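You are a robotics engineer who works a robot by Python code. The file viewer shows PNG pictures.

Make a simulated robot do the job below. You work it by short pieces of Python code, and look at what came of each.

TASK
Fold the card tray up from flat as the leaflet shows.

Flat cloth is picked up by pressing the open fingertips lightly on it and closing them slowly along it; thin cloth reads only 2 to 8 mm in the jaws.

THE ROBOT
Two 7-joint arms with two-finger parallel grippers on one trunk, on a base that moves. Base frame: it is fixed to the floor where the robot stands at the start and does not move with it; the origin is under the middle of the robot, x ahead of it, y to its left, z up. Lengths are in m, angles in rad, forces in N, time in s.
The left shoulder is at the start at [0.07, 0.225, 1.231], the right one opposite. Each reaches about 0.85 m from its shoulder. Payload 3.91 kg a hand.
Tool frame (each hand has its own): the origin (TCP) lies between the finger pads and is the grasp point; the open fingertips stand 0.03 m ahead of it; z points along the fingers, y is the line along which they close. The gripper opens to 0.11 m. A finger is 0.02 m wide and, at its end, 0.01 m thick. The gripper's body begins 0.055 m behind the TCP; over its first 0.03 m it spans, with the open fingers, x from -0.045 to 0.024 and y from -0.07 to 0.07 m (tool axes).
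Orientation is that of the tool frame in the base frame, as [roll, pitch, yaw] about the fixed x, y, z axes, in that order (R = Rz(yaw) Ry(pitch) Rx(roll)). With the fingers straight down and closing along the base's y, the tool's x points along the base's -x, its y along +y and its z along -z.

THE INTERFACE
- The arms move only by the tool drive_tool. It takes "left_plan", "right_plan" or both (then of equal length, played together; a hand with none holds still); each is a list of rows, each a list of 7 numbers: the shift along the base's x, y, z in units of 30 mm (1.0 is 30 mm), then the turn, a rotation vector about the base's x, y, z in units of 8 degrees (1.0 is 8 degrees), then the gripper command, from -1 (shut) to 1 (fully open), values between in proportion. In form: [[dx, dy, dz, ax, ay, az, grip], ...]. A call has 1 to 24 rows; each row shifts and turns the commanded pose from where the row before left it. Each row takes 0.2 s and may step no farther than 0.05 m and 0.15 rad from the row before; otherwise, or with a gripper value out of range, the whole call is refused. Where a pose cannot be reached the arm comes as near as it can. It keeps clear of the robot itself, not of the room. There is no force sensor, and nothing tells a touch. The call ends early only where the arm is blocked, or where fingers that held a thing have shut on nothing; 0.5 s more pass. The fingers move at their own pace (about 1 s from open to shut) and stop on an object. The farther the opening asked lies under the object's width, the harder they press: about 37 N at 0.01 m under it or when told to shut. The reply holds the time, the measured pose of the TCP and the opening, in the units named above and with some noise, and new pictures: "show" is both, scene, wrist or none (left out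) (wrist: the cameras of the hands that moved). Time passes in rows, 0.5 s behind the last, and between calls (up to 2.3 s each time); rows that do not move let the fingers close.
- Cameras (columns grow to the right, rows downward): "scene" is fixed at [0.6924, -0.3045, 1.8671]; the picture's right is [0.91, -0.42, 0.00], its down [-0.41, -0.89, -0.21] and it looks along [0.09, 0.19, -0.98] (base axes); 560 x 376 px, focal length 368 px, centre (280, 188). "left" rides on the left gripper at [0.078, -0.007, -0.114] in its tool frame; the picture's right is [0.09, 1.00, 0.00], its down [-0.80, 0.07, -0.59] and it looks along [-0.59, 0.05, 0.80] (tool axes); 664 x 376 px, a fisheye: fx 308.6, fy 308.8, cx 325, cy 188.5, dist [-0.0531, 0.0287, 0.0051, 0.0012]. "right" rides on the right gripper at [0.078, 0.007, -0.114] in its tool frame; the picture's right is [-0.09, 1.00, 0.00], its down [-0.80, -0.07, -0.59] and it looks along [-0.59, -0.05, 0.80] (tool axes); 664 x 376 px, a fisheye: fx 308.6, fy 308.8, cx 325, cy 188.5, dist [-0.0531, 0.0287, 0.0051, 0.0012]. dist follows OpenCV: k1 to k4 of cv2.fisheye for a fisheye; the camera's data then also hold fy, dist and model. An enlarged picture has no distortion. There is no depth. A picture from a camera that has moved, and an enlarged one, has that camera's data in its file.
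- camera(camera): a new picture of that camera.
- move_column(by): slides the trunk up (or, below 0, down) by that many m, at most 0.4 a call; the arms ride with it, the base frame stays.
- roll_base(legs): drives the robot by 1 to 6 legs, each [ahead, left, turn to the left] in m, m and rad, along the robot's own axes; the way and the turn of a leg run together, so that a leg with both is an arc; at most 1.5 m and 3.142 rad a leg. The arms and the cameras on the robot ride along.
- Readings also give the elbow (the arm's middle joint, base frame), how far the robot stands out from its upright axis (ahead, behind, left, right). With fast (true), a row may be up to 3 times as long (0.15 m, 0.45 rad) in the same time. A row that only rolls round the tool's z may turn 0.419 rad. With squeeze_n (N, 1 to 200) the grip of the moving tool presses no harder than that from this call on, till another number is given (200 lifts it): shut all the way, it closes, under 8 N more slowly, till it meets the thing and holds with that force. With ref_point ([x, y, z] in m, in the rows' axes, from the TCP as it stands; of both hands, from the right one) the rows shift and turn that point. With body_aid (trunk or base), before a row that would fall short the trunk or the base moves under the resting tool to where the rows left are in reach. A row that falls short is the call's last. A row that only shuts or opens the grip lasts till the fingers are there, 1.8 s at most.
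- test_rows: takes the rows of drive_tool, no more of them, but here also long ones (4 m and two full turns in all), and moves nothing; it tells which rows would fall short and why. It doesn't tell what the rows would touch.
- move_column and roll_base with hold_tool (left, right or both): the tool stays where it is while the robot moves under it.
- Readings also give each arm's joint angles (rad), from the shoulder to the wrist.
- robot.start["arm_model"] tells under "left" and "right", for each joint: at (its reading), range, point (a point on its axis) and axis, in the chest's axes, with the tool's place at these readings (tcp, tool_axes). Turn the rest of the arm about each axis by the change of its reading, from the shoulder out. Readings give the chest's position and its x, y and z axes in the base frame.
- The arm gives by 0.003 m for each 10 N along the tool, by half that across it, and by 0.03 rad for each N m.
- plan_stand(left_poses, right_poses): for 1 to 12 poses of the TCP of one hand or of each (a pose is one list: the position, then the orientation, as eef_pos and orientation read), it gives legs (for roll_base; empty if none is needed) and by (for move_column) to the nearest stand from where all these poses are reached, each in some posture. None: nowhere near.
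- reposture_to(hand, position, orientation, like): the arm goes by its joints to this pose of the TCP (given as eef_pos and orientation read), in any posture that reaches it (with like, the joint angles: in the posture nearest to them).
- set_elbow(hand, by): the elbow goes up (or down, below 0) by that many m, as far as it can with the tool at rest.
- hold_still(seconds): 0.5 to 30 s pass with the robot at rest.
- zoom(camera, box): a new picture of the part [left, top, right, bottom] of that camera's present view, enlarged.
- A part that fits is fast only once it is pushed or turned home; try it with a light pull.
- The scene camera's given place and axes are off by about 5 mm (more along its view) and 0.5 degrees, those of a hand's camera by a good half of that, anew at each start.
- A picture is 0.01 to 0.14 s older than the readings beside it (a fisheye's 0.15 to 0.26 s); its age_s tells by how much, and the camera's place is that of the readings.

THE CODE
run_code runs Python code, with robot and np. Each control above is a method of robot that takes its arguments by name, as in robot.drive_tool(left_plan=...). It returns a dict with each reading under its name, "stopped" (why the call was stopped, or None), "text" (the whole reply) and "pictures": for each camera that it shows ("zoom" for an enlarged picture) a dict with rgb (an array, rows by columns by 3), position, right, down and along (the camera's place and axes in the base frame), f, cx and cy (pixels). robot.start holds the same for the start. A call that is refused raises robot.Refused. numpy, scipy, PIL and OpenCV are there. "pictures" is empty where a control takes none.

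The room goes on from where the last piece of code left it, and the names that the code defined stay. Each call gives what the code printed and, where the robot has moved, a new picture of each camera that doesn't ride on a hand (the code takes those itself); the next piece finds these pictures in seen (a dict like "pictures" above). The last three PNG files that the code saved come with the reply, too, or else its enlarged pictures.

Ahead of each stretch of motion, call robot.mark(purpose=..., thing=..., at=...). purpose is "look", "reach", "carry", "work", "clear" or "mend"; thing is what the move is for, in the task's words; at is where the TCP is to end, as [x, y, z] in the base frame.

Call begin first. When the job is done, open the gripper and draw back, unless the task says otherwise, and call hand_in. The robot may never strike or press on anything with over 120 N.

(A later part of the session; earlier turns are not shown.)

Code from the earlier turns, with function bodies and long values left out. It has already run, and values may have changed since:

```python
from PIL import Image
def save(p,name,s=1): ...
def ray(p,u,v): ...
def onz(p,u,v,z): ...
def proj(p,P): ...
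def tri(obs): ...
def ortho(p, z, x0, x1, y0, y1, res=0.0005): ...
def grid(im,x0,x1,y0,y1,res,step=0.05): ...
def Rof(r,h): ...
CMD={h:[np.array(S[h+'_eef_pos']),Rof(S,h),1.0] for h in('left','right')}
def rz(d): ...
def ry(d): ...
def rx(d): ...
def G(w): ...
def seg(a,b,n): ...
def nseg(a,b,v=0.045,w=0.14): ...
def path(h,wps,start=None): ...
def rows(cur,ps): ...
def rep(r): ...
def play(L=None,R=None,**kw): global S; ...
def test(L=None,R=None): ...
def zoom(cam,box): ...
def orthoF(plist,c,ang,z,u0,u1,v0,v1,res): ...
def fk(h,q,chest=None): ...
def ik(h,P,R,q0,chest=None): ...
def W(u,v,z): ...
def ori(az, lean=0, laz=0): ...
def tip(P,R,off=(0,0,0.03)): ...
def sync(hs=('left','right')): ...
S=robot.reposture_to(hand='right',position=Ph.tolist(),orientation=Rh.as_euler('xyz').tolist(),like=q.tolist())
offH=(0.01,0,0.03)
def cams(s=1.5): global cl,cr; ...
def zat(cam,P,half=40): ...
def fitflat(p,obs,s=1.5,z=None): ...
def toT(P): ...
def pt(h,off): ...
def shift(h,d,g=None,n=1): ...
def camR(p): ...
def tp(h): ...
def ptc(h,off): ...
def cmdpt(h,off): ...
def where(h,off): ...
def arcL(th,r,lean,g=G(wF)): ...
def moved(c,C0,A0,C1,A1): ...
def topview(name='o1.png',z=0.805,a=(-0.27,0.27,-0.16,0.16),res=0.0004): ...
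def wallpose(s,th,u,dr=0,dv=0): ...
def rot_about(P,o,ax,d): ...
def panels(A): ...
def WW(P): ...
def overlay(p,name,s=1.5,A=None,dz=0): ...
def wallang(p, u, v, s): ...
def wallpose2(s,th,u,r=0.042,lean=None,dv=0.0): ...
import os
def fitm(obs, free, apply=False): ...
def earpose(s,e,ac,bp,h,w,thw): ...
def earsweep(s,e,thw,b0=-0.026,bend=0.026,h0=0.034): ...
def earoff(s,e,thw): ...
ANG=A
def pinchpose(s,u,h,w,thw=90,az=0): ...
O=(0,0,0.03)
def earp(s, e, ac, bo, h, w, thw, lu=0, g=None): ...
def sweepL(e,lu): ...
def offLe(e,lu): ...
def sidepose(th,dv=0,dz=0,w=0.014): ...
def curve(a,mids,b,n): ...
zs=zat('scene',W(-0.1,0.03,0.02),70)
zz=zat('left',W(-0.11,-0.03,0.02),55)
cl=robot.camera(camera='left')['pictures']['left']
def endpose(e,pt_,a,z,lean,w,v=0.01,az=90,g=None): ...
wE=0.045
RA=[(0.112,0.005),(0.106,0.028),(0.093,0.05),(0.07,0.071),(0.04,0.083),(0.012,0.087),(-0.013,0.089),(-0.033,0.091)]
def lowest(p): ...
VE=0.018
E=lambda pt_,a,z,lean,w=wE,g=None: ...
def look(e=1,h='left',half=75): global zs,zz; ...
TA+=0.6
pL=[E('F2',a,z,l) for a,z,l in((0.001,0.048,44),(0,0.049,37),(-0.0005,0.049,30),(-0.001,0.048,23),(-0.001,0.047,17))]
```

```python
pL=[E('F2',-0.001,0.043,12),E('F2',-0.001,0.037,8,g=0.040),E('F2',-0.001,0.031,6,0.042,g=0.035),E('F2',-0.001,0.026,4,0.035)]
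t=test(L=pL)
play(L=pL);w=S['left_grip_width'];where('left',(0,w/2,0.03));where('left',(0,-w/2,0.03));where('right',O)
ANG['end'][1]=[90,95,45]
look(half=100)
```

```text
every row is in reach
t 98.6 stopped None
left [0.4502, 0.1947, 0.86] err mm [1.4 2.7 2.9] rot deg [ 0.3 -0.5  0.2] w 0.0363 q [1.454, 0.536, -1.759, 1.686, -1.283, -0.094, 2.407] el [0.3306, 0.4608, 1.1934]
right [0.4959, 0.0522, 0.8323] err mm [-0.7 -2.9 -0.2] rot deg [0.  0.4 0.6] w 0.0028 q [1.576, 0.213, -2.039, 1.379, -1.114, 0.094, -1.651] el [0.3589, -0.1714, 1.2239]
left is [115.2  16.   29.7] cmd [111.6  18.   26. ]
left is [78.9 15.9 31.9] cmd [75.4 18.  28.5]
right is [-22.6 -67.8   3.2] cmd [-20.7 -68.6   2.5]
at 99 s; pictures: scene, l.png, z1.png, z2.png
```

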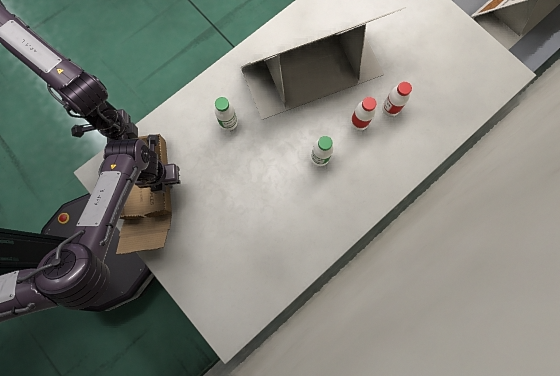

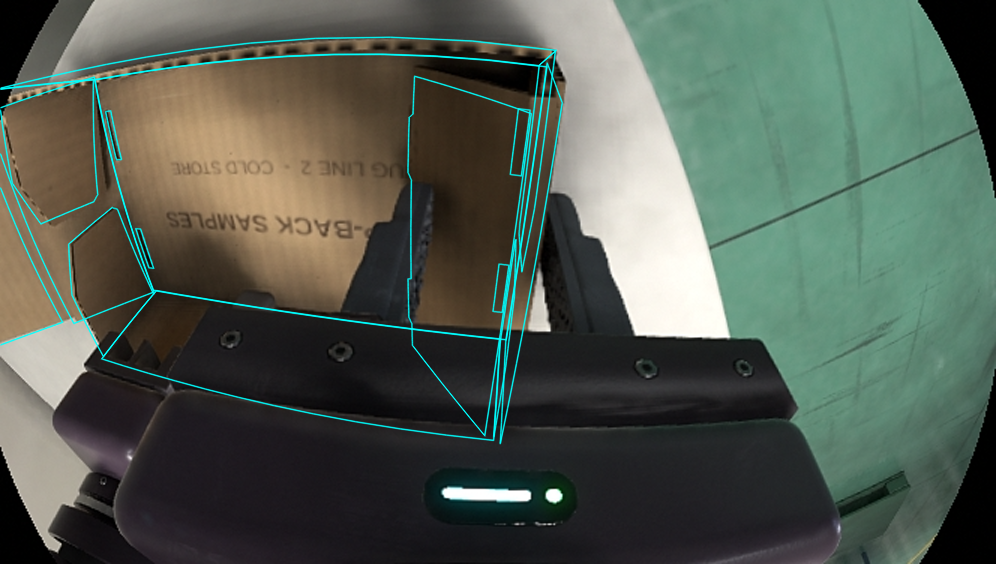

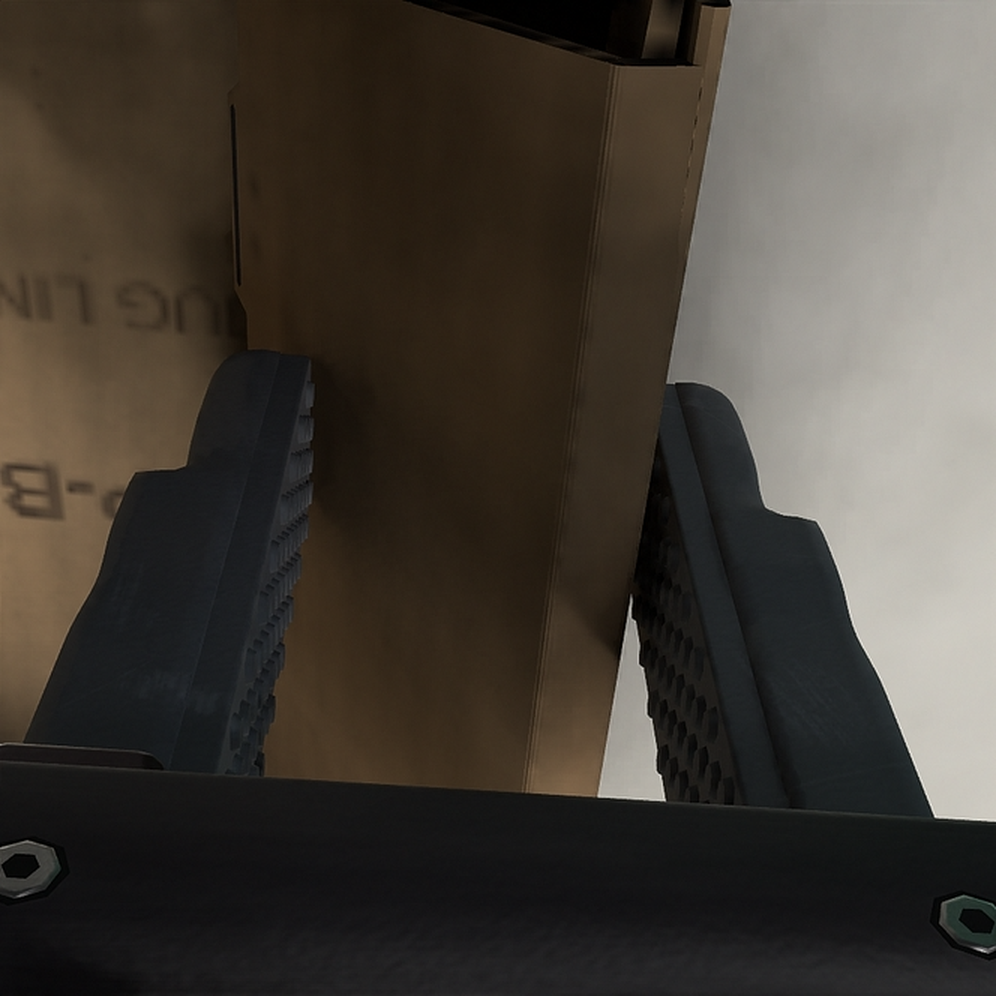

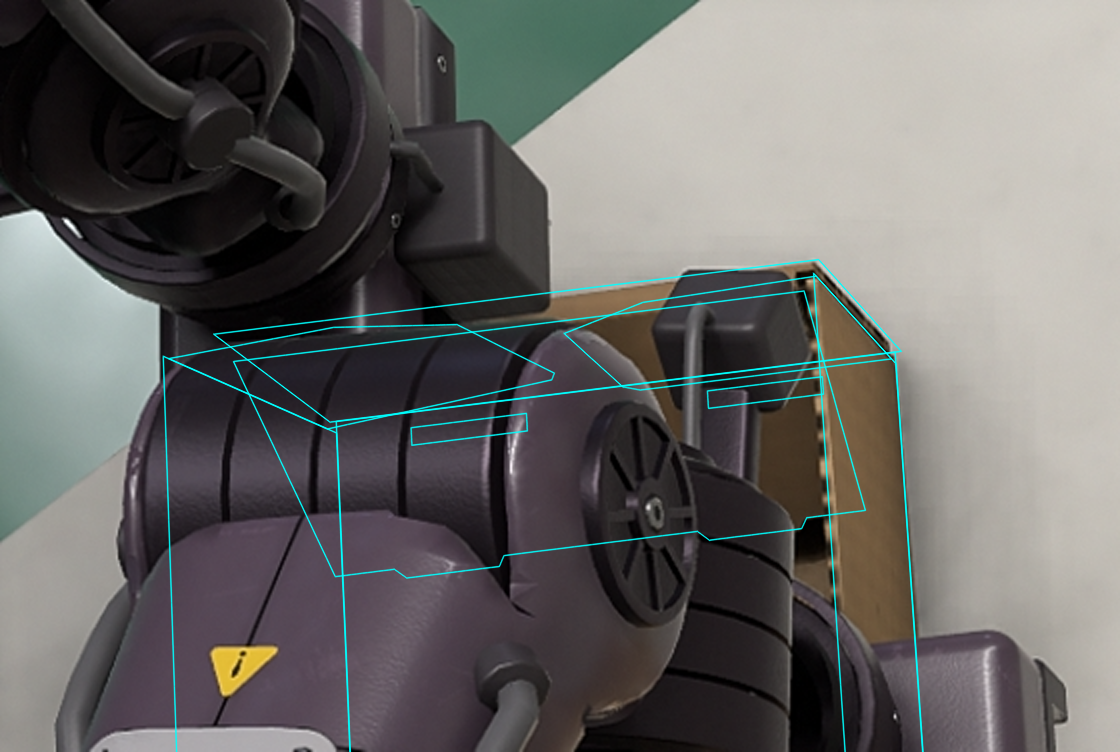

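```python
pL=[E('F2',-0.001,0.025,3,0.033,g=0.025),E('F2',-0.001,0.023,2,0.027,g=0.017),E('F2',-0.001,0.022,1,0.019,g=0.011),E('F2',-0.001,0.021,0,0.012,g=0.008),E('F2',-0.001,0.021,0,0.009,g=0.008)]
play(L=pL,squeeze_n=20);w=S['left_grip_width'];where('left',(0,w/2,0.03));where('left',(0,-w/2,0.03));where('right',O)
ANG['end'][1]=[90,90,90];ANG['wl']=86
look(half=100)
def bright(p,name,s=1.5,gam=0.55):
    a=np.asarray(p['rgb']).astype(float)/255;save({'rgb':255*a**gam},name,s)
zz=zat('left',W(0.104,0.04,0.002),45);bright(zz,'z1.png')
```

```text
t 100.0 stopped None
left [0.4531, 0.2048, 0.8521] err mm [1.1 2.5 1.1] rot deg [ 0.1 -0.2  0.2] w 0.015 q [1.508, 0.499, -1.859, 1.676, -1.258, -0.096, 2.442] el [0.3354, 0.4529, 1.2074]
right [0.4954, 0.0538, 0.8329] err mm [-1.2 -1.3  0.4] rot deg [0.1 0.4 0.5] w 0.0028 q [1.576, 0.211, -2.037, 1.381, -1.114, 0.093, -1.648] el [0.363, -0.1718, 1.2244]
left is [117.1  16.9  22.5] cmd [114.  18.  21.]
left is [102.1  16.9  22.5] cmd [99. 18. 21.]
right is [-21.1 -67.6   2.4] cmd [-20.7 -68.6   2.5]
at 100 s; pictures: scene, l.png, z2.png, z1.png
```

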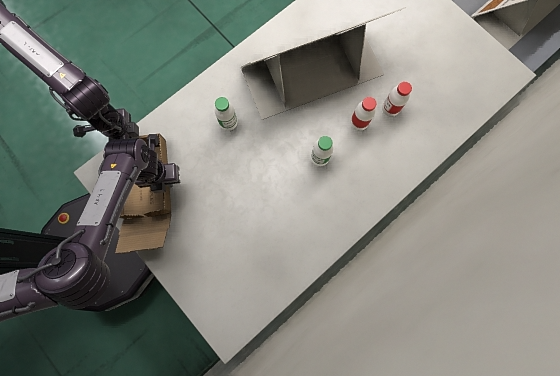

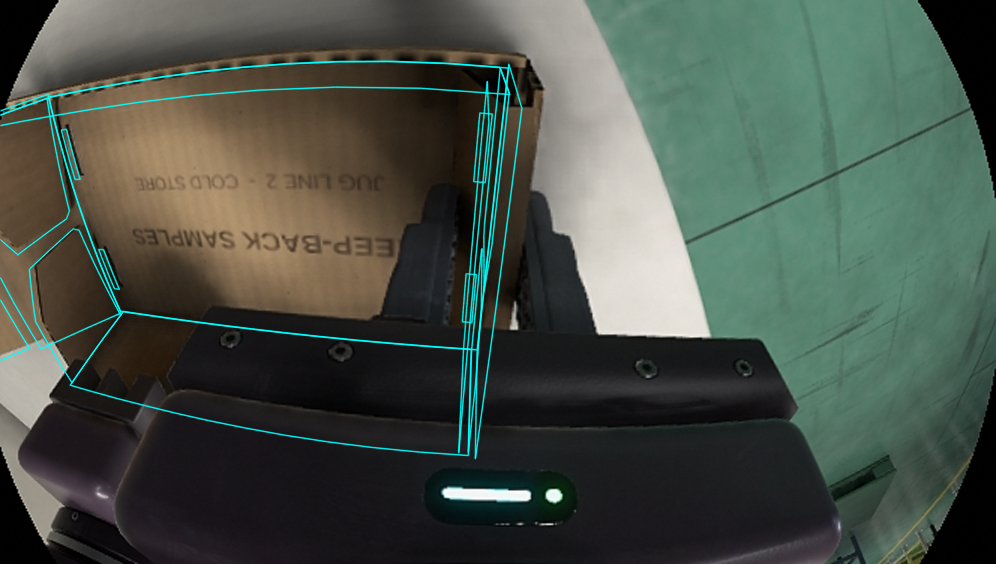

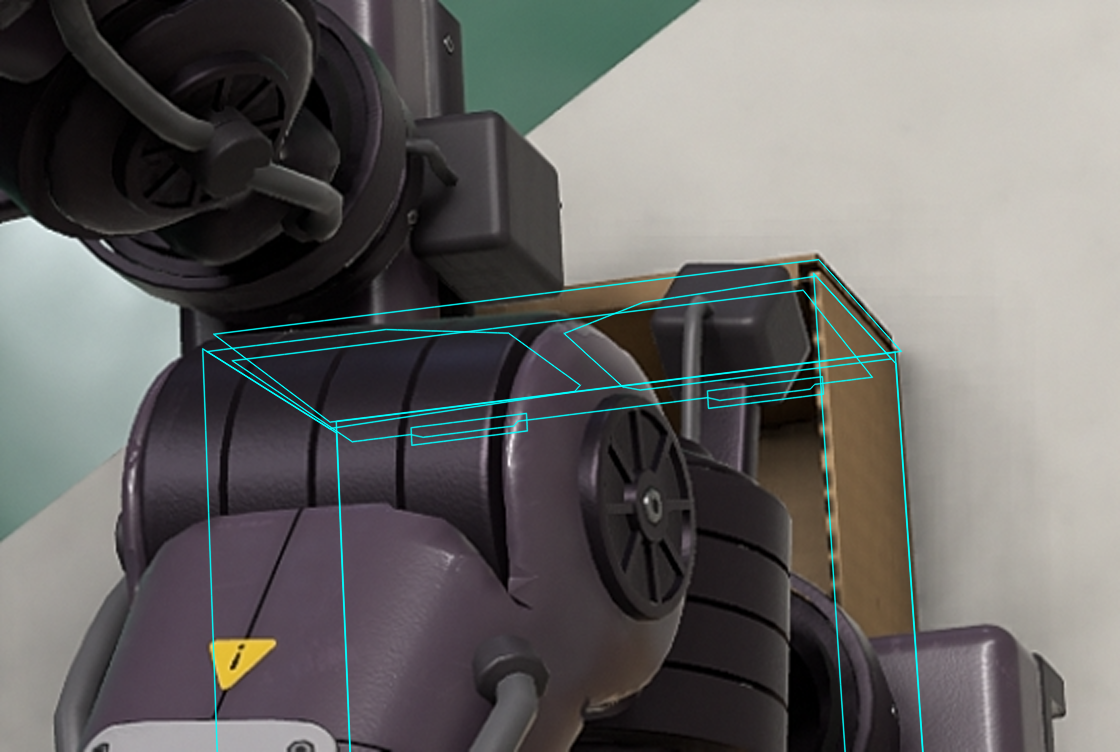

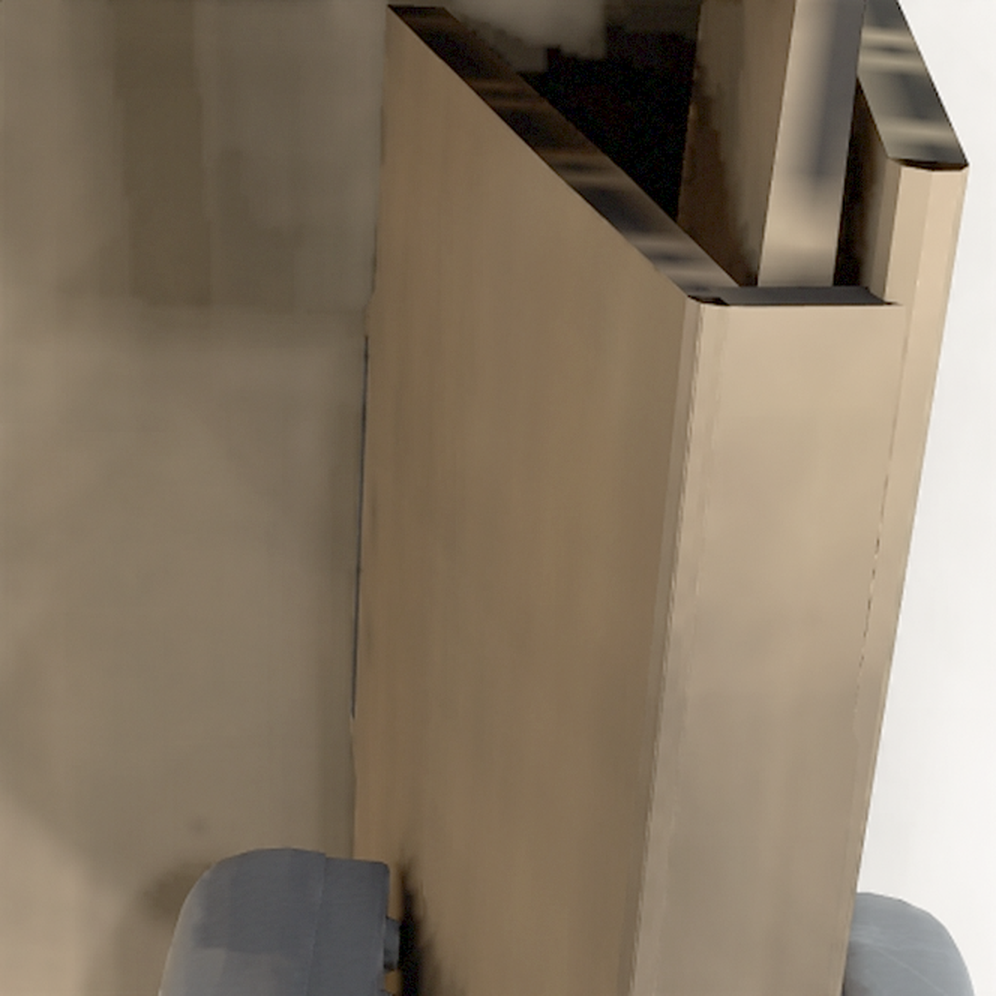

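```python
c=CMD['left']
play(L=[[c[0],c[1],-1.0]]);print(S['text']);w=S['left_grip_width'];where('left',(0,w/2,0.03));where('left',(0,-w/2,0.03));where('right',O)
look(half=100)
zz=zat('left',W(0.104,0.045,0.002),50);bright(zz,'z1.png')
```

```text
t 100.8 stopped None
left [0.4537, 0.2082, 0.8533] err mm [1.7 5.9 2.3] rot deg [-0.1 -0.1  0.3] w 0.0089 q [1.508, 0.506, -1.857, 1.677, -1.258, -0.096, 2.436] el [0.3352, 0.4539, 1.2093]
right [0.4951, 0.0522, 0.8343] err mm [-1.5 -2.9  1.8] rot deg [0.1 0.4 0.6] w 0.0028 q [1.576, 0.215, -2.037, 1.382, -1.112, 0.093, -1.649] el [0.3605, -0.1706, 1.2243]
time_s: 100.8
left_eef_pos: [0.4537, 0.2082, 0.8533]
left_orientation: [-3.14, 0.003, 2.843]
left_grip_width: 0.0089
left_joint angles: [1.508, 0.506, -1.857, 1.677, -1.258, -0.096, 2.436]
left_elbow: [0.3352, 0.4539, 1.2093]
right_eef_pos: [0.4951, 0.0522, 0.8343]
right_orientation: [-3.135, 0.0, 1.267]
right_grip_width: 0.0028
right_joint angles: [1.576, 0.215, -2.037, 1.382, -1.112, 0.093, -1.649]
right_elbow: [0.3605, -0.1706, 1.2243]
left joints allow a turn about the tool's z of: [5.76, -0.524]
trunk travel left (down, up): [-0.726, 0.214]
robot x, y, heading: [-0.0024, 0.1015, -0.004]
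stands out: [0.562, 0.265, 0.427, 0.348]
chest position: [0.0005, 0.1, 1.2304]
chest axes: [[1.0, -0.0001, -0.0045], [0.0001, 1.0, -0.0007], [0.0045, 0.0007, 1.0]]
left is [114.7  18.5  21.7] cmd [111.  18.  21.]
left is [105.8  18.5  21.7] cmd [102.1  18.   21. ]
right is [-22.6 -67.7   2.6] cmd [-20.7 -68.6   2.5]
at 101 s; pictures: scene, l.png, z2.png, z1.png
```

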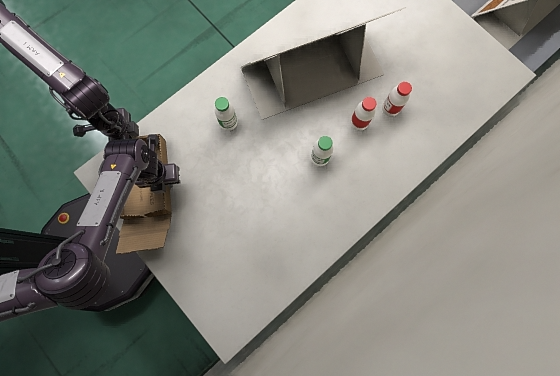

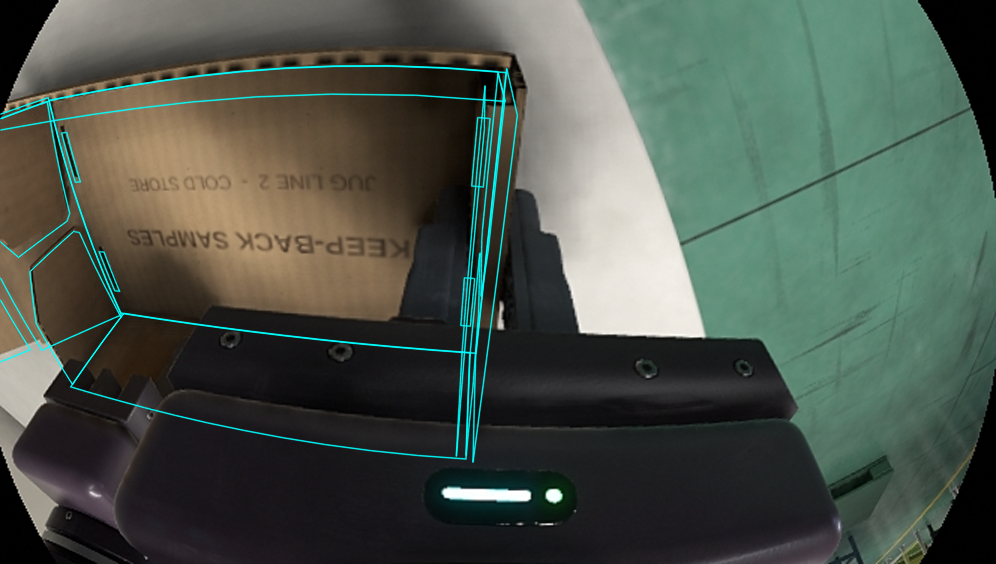

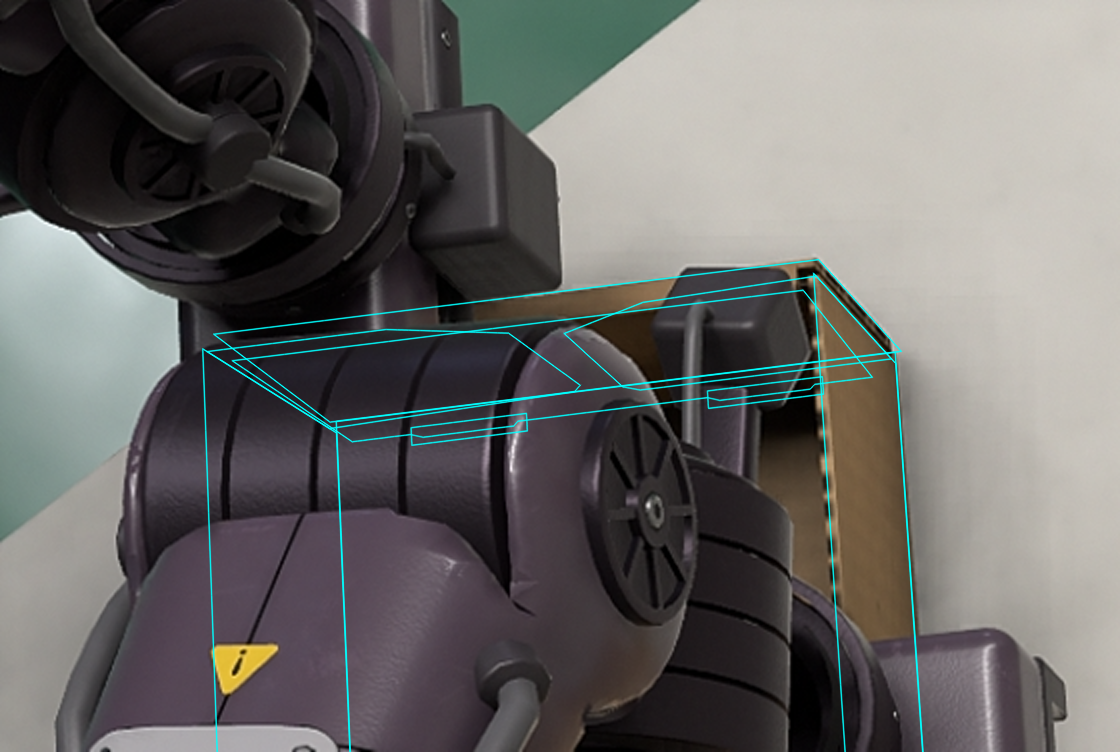

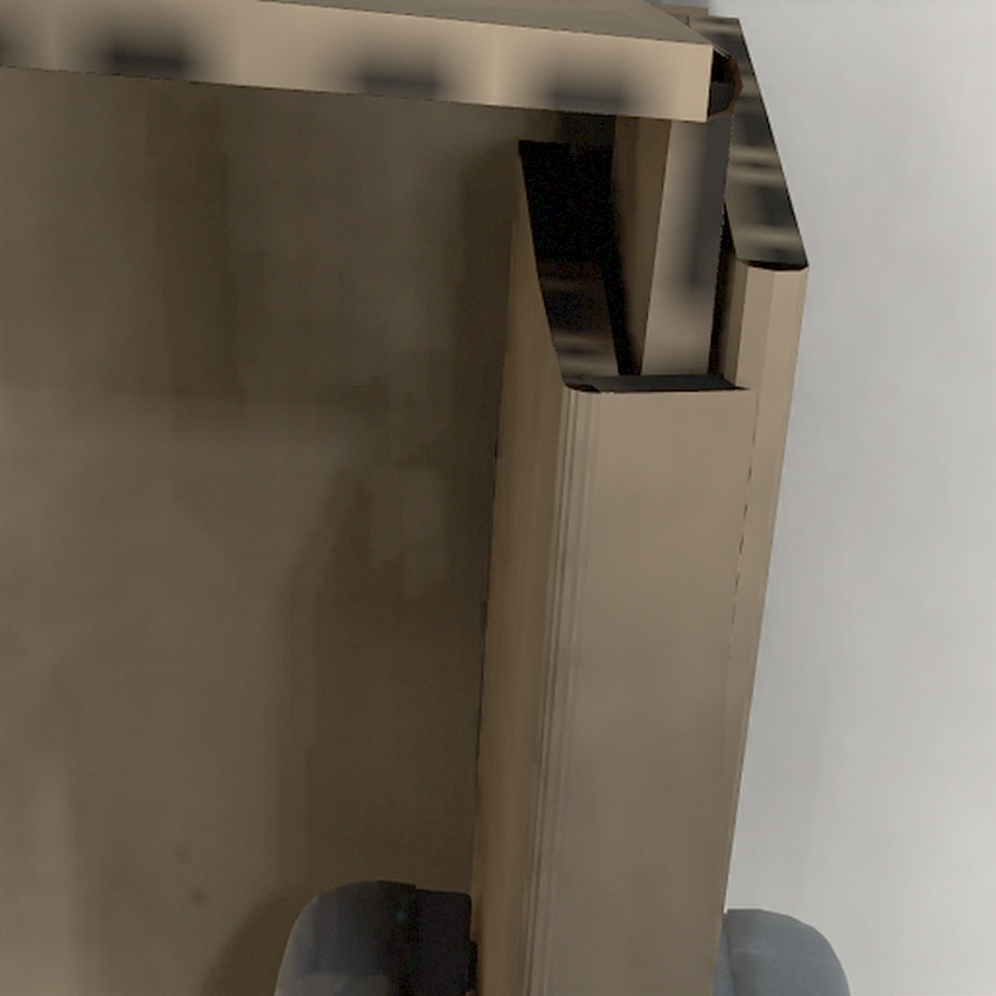

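```python
z0=zat('left',W(0.109,0.06,0.06),22);bright(z0,'z0.png',1.0)
play(L=shift('left',[0,0,-0.009],n=3),squeeze_n=7);where('left',O)
z0=zat('left',W(0.109,0.06,0.06),22);bright(z0,'z3.png',1.0)
play(L=shift('left',[-0.002,0,0.003],g=G(0.016))*3);w=S['left_grip_width'];where('left',O)
look(half=100)
zz=zat('left',W(0.104,0.04,0.002),55);bright(zz,'z1.png');os.utime('l.png')
```

```text
t 101.6 stopped None
left [0.4529, 0.207, 0.8525] err mm [ 0.9  4.7 10.5] rot deg [ 0.1 -0.3  0.2] w 0.0091 q [1.503, 0.501, -1.857, 1.669, -1.258, -0.099, 2.435] el [0.3375, 0.451, 1.2073]
right [0.4948, 0.0519, 0.8343] err mm [-1.8 -3.2  1.8] rot deg [0.2 0.2 0.4] w 0.0028 q [1.574, 0.213, -2.039, 1.375, -1.11, 0.094, -1.653] el [0.3621, -0.1699, 1.2233]
left is [110.2  17.8  21.6] cmd [106.5  18.   12. ]
t 102.2 stopped None
left [0.4514, 0.2026, 0.8471] err mm [-0.   2.2  2.1] rot deg [ 0.5 -0.3  0.3] w 0.0169 q [1.496, 0.492, -1.861, 1.669, -1.255, -0.108, 2.443] el [0.3383, 0.4477, 1.2051]
right [0.4951, 0.0522, 0.8343] err mm [-1.5 -2.9  1.8] rot deg [0.1 0.4 0.5] w 0.0028 q [1.576, 0.213, -2.037, 1.381, -1.114, 0.094, -1.649] el [0.3621, -0.1699, 1.2233]
left is [108.   18.8  17.5] cmd [104.5  18.   15. ]
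at 102 s; pictures: scene, z2.png, l.png, z1.png
```

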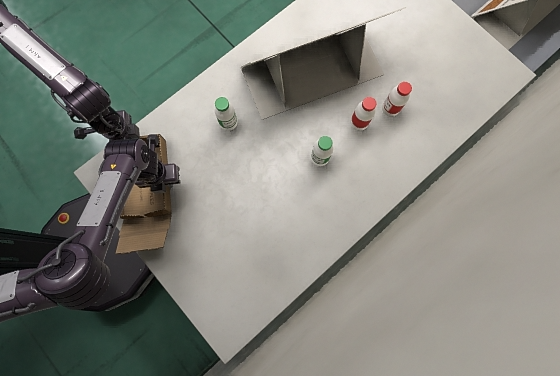

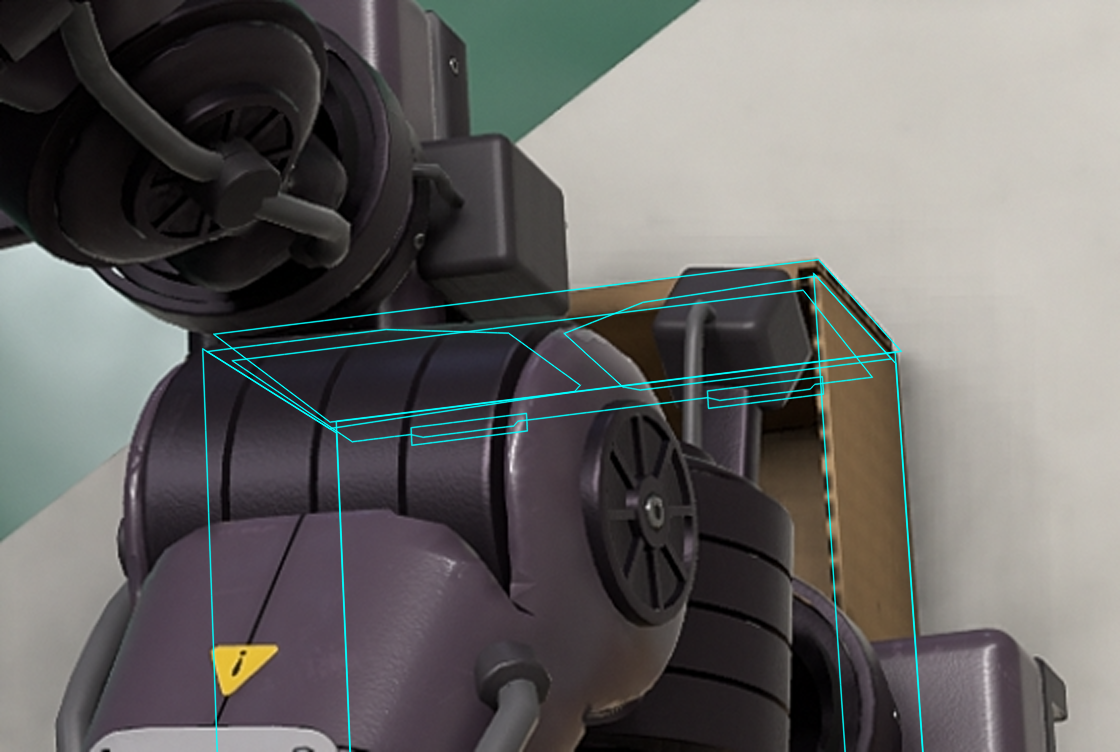

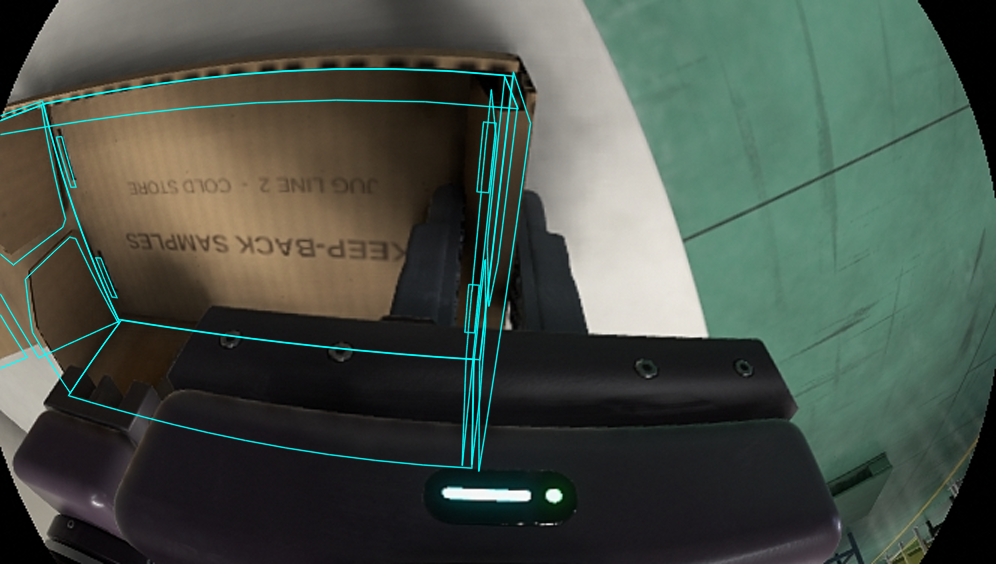

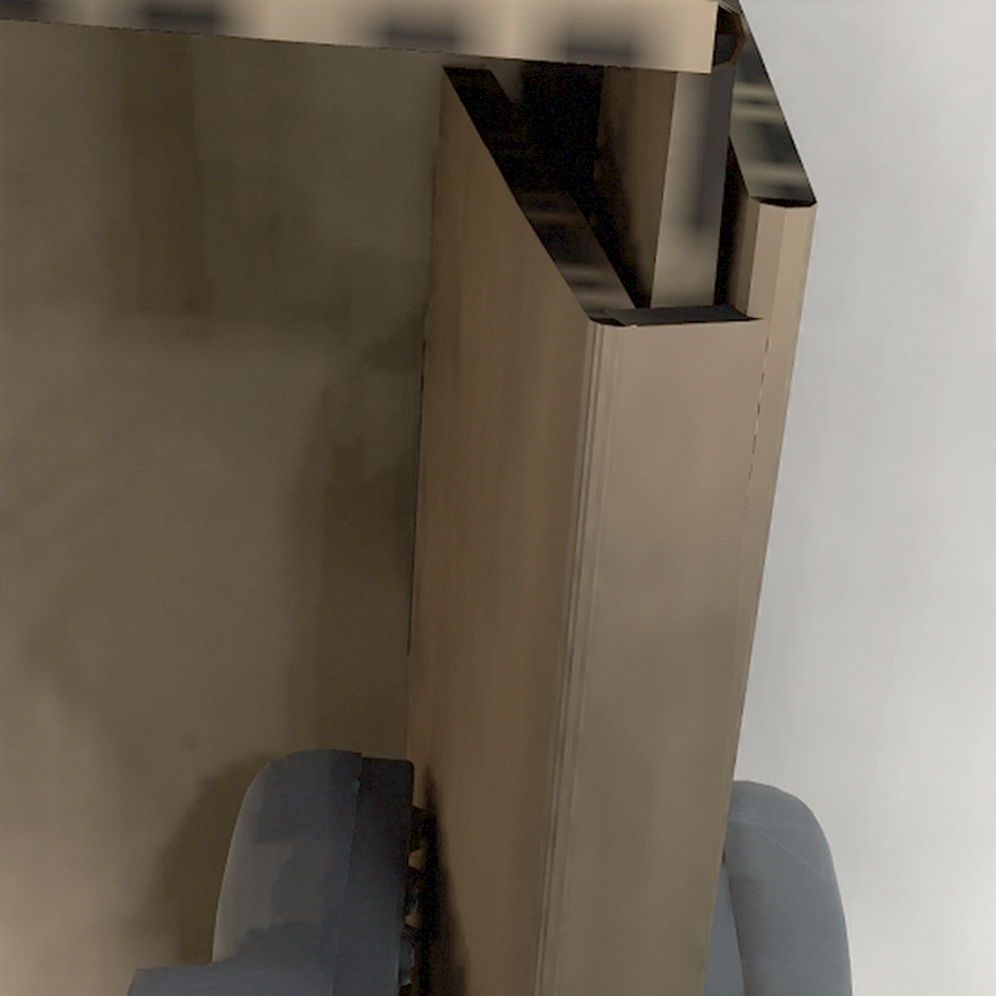

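```python
a=Image.open('z0.png');b=Image.open('z3.png');im=Image.new('RGB',(1328,664));im.paste(a,(0,0));im.paste(b,(664,0));im.save('cmp.png')
print(z0['f'],z0['cx'],z0['cy'],toT(z0['position']))
zz=zat('left',W(0.104,0.04,0.002),55);bright(zz,'z1.png')
zs=zat('scene',W(0.104,-0.055,0.02),14);bright(zs,'z2.png',2)
```

```text
2477.0 263.2 1116.5 [0.1021 0.0967 0.1645]
at 102 s; pictures: cmp.png, z1.png, z2.png
```

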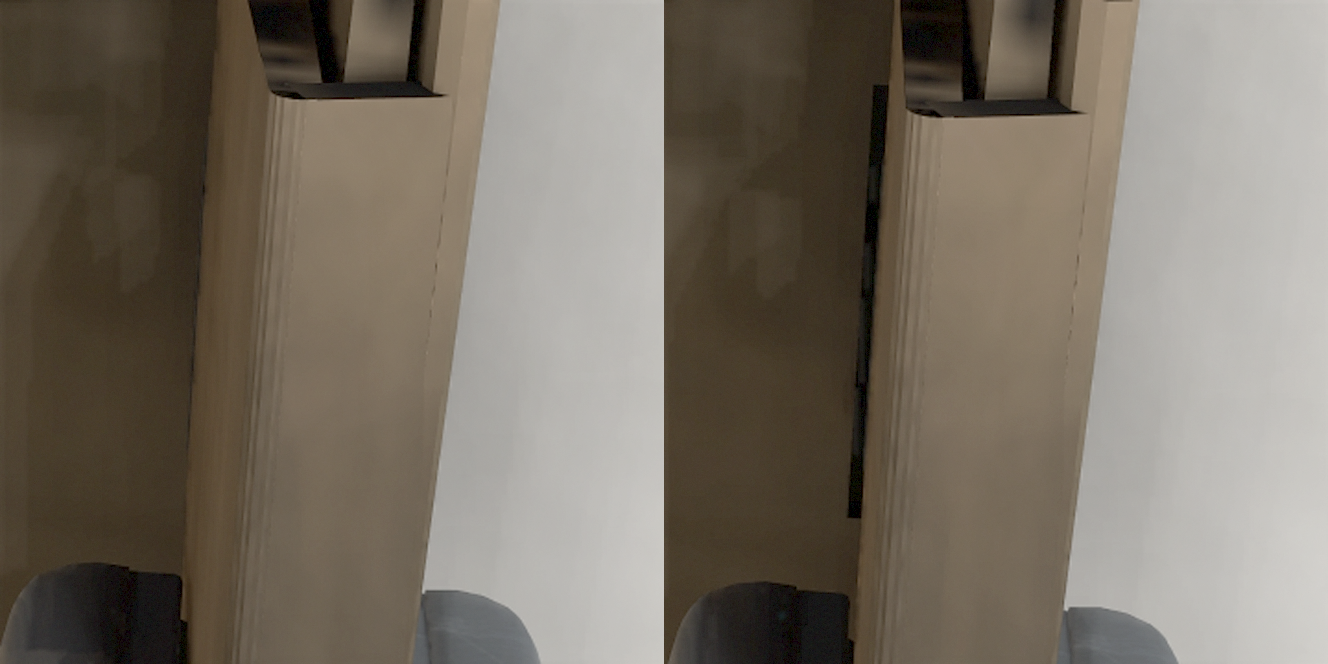

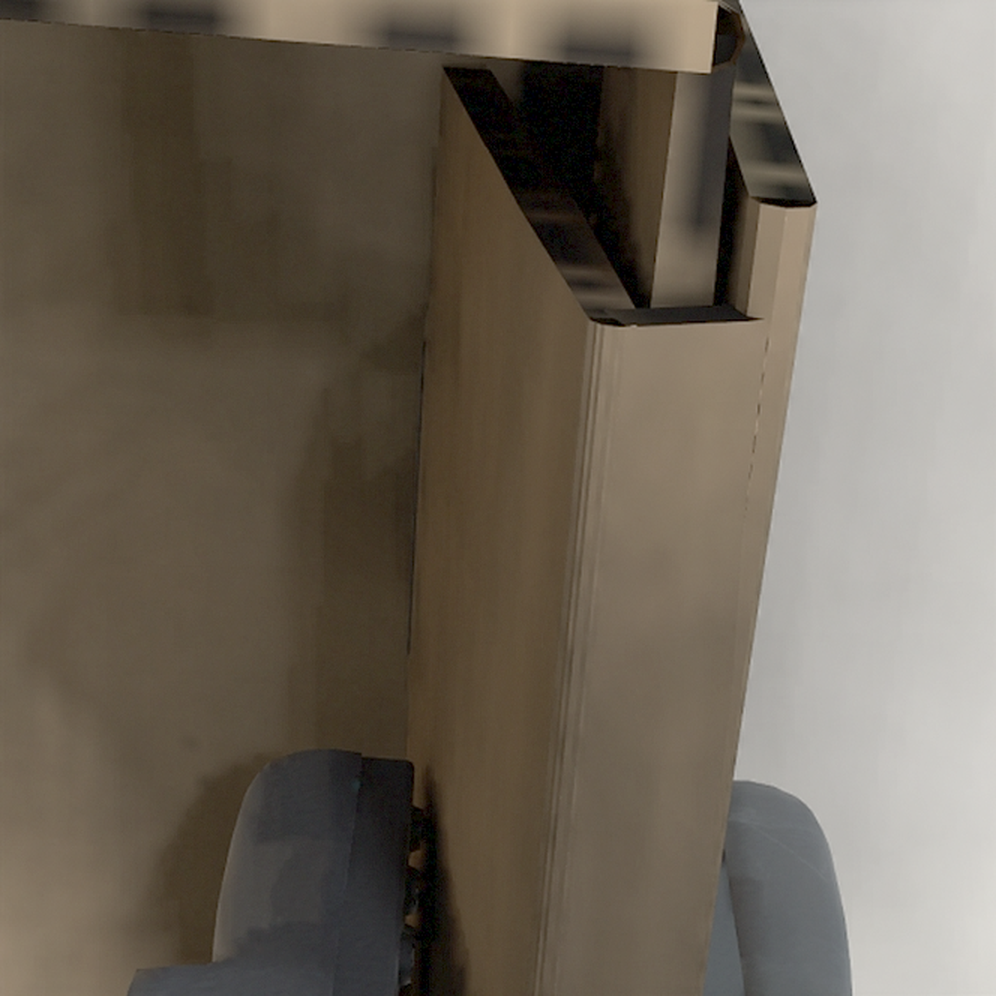

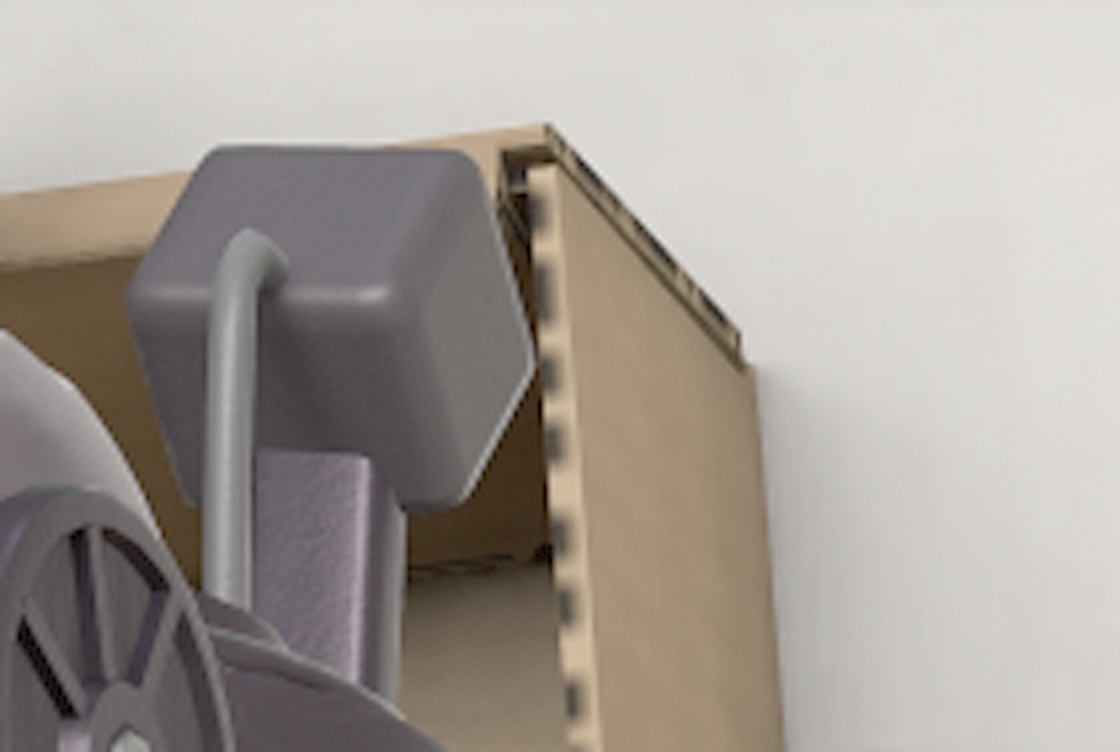

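```python
robot.mark(purpose='work',thing='far inner wall of the card tray',at=(CMD['left'][0]-[0,0,0.006]).tolist())
p=shift('left',[0.0015,0,0.002],g=-1.0)
play(L=p+p,squeeze_n=6);where('left',O)
play(L=shift('left',[0,0,-0.012],n=4)+shift('left',[0,0,-0.012]));where('left',O);print(S['text'][:300])
z0=zat('left',W(0.109,0.062,0.06),30);bright(z0,'z3.png',1.5)
```

```text
t 103.3 stopped None
left [0.4524, 0.2065, 0.8469] err mm [ 0.5  4.6 -0.1] rot deg [0.3 0.  0.2] w 0.0095 q [1.496, 0.496, -1.861, 1.665, -1.258, -0.101, 2.435] el [0.3323, 0.4518, 1.2055]
right [0.4955, 0.0506, 0.8338] err mm [-1.1 -4.5  1.3] rot deg [0.1 0.4 0.6] w 0.0028 q [1.576, 0.218, -2.037, 1.384, -1.112, 0.093, -1.651] el [0.3624, -0.1697, 1.2255]
left is [110.1  19.8  16.5] cmd [106.  18.  17.]
t 104.5 stopped None
left [0.454, 0.2048, 0.8378] err mm [2.1 2.9 2.8] rot deg [ 0.5 -0.2  0.3] w 0.0096 q [1.478, 0.489, -1.868, 1.644, -1.241, -0.115, 2.424] el [0.3351, 0.4471, 1.2005]
right [0.4956, 0.0507, 0.8338] err mm [-1.  -4.4  1.3] rot deg [0.2 0.3 0.5] w 0.0028 q [1.576, 0.216, -2.037, 1.382, -1.112, 0.093, -1.651] el [0.3624, -0.1697, 1.2255]
left is [109.9  18.5   7.7] cmd [106.  18.   5.]
time_s: 104.5
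left_eef_pos: [0.454, 0.2048, 0.8378]
left_orientation: [3.133, 0.001, 2.844]
left_grip_width: 0.0096
left_joint angles: [1.478, 0.489, -1.868, 1.644, -1.241, -0.115, 2.424]
left_elbow: [0.3351, 0.4471, 1.2005]
right_eef_pos: [0.4956, 0.0507, 0.8338]
right_orientation: [-3.136, -0.001,
at 105 s; pictures: scene, z3.png
```

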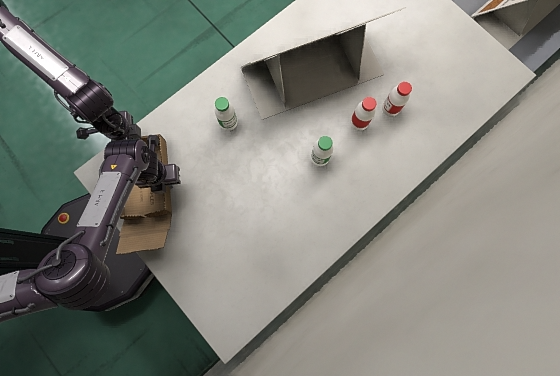

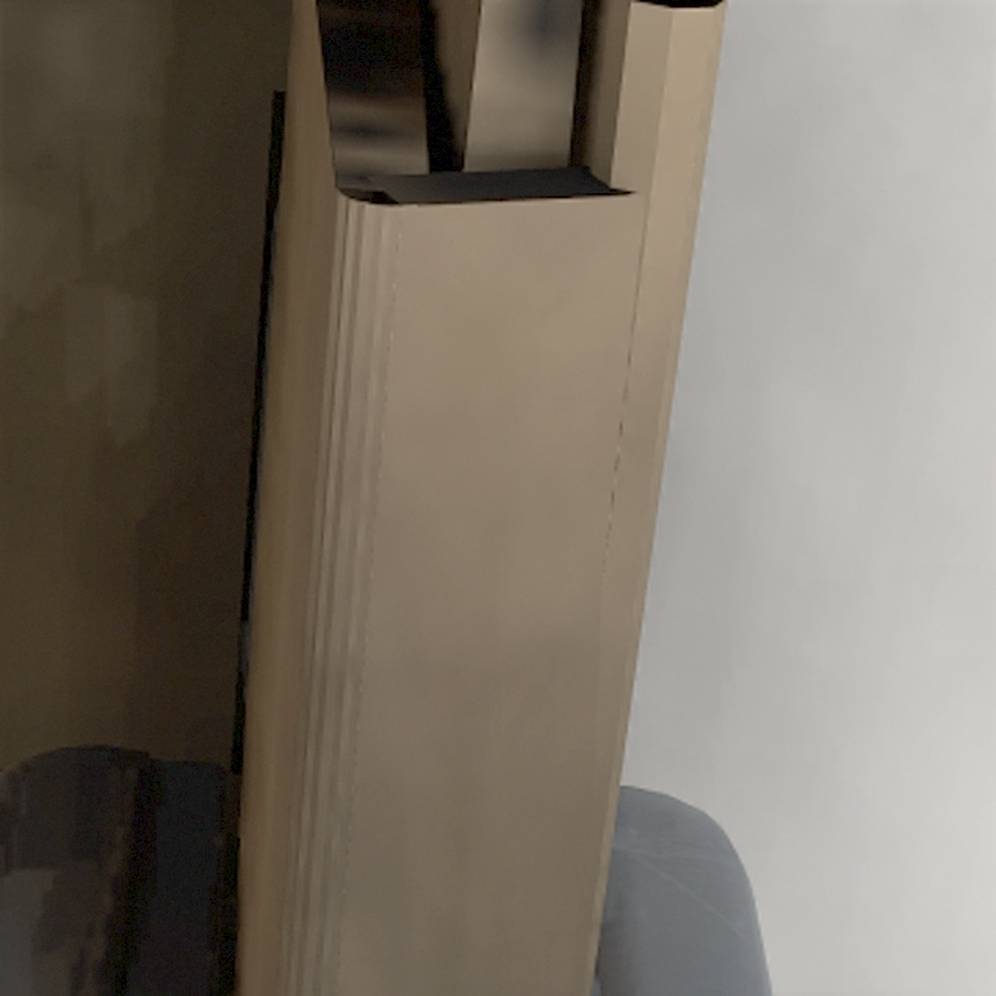

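```python
def palmpose(e,phi,vc,zc,g,az=90,ac=-0.006):
    # lean by phi toward the camera side; the lowest fingertip corner is at (vc, zc)
    R=ori(az,phi,az);return [tip(W(e*(0.112+ac),vc,zc),R,(0.01,0,0.03)),R,g]
g=G(0.016)
pL=[palmpose(1,0,0.028,0.007,g,ac=-0.0075)]*2+[palmpose(1,43*t,0.028-0.046*t,0.008+0.014*t,g,ac=-0.0075) for t in np.linspace(0,1,9)[1:]]
t=test(L=pL+[palmpose(1,43,-0.018,0.002,g)])
if 'every row' in t['text']:
    robot.mark(purpose='work',thing='far inner wall of the card tray',at=palmpose(1,43,-0.018,0.012,g)[0].tolist())
    play(L=pL);where('left',offH);where('right',O)
    cams();overlay(cl,'l.png')
    zs=zat('scene',W(0.10,0.03,0.05),45);overlay(zs,'z2.png',2,dz=0.0035)
    zz=zat('left',W(0.109,0.06,0.06),50);bright(zz,'z1.png')
```

```text
every row is in reach
t 106.9 stopped None
left [0.4736, 0.1975, 0.8511] err mm [0.4 3.9 0.3] rot deg [-0.   0.3  0.2] w 0.017 q [1.428, 0.799, -2.108, 2.051, -0.295, -0.852, 1.998] el [0.2831, 0.528, 1.1902]
right [0.4971, 0.0502, 0.8334] err mm [ 0.5 -4.9  0.9] rot deg [-0.2 -0.3 -0.3] w 0.0028 q [1.576, 0.22, -2.037, 1.382, -1.112, 0.082, -1.639] el [0.3628, -0.1736, 1.222]
left is [108.  -14.6  21.4] cmd [104.5 -18.   22. ]
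right is [-23.5 -73.    2.3] cmd [-20.7 -68.6   2.5]
at 107 s; pictures: scene, l.png, z2.png, z1.png
```

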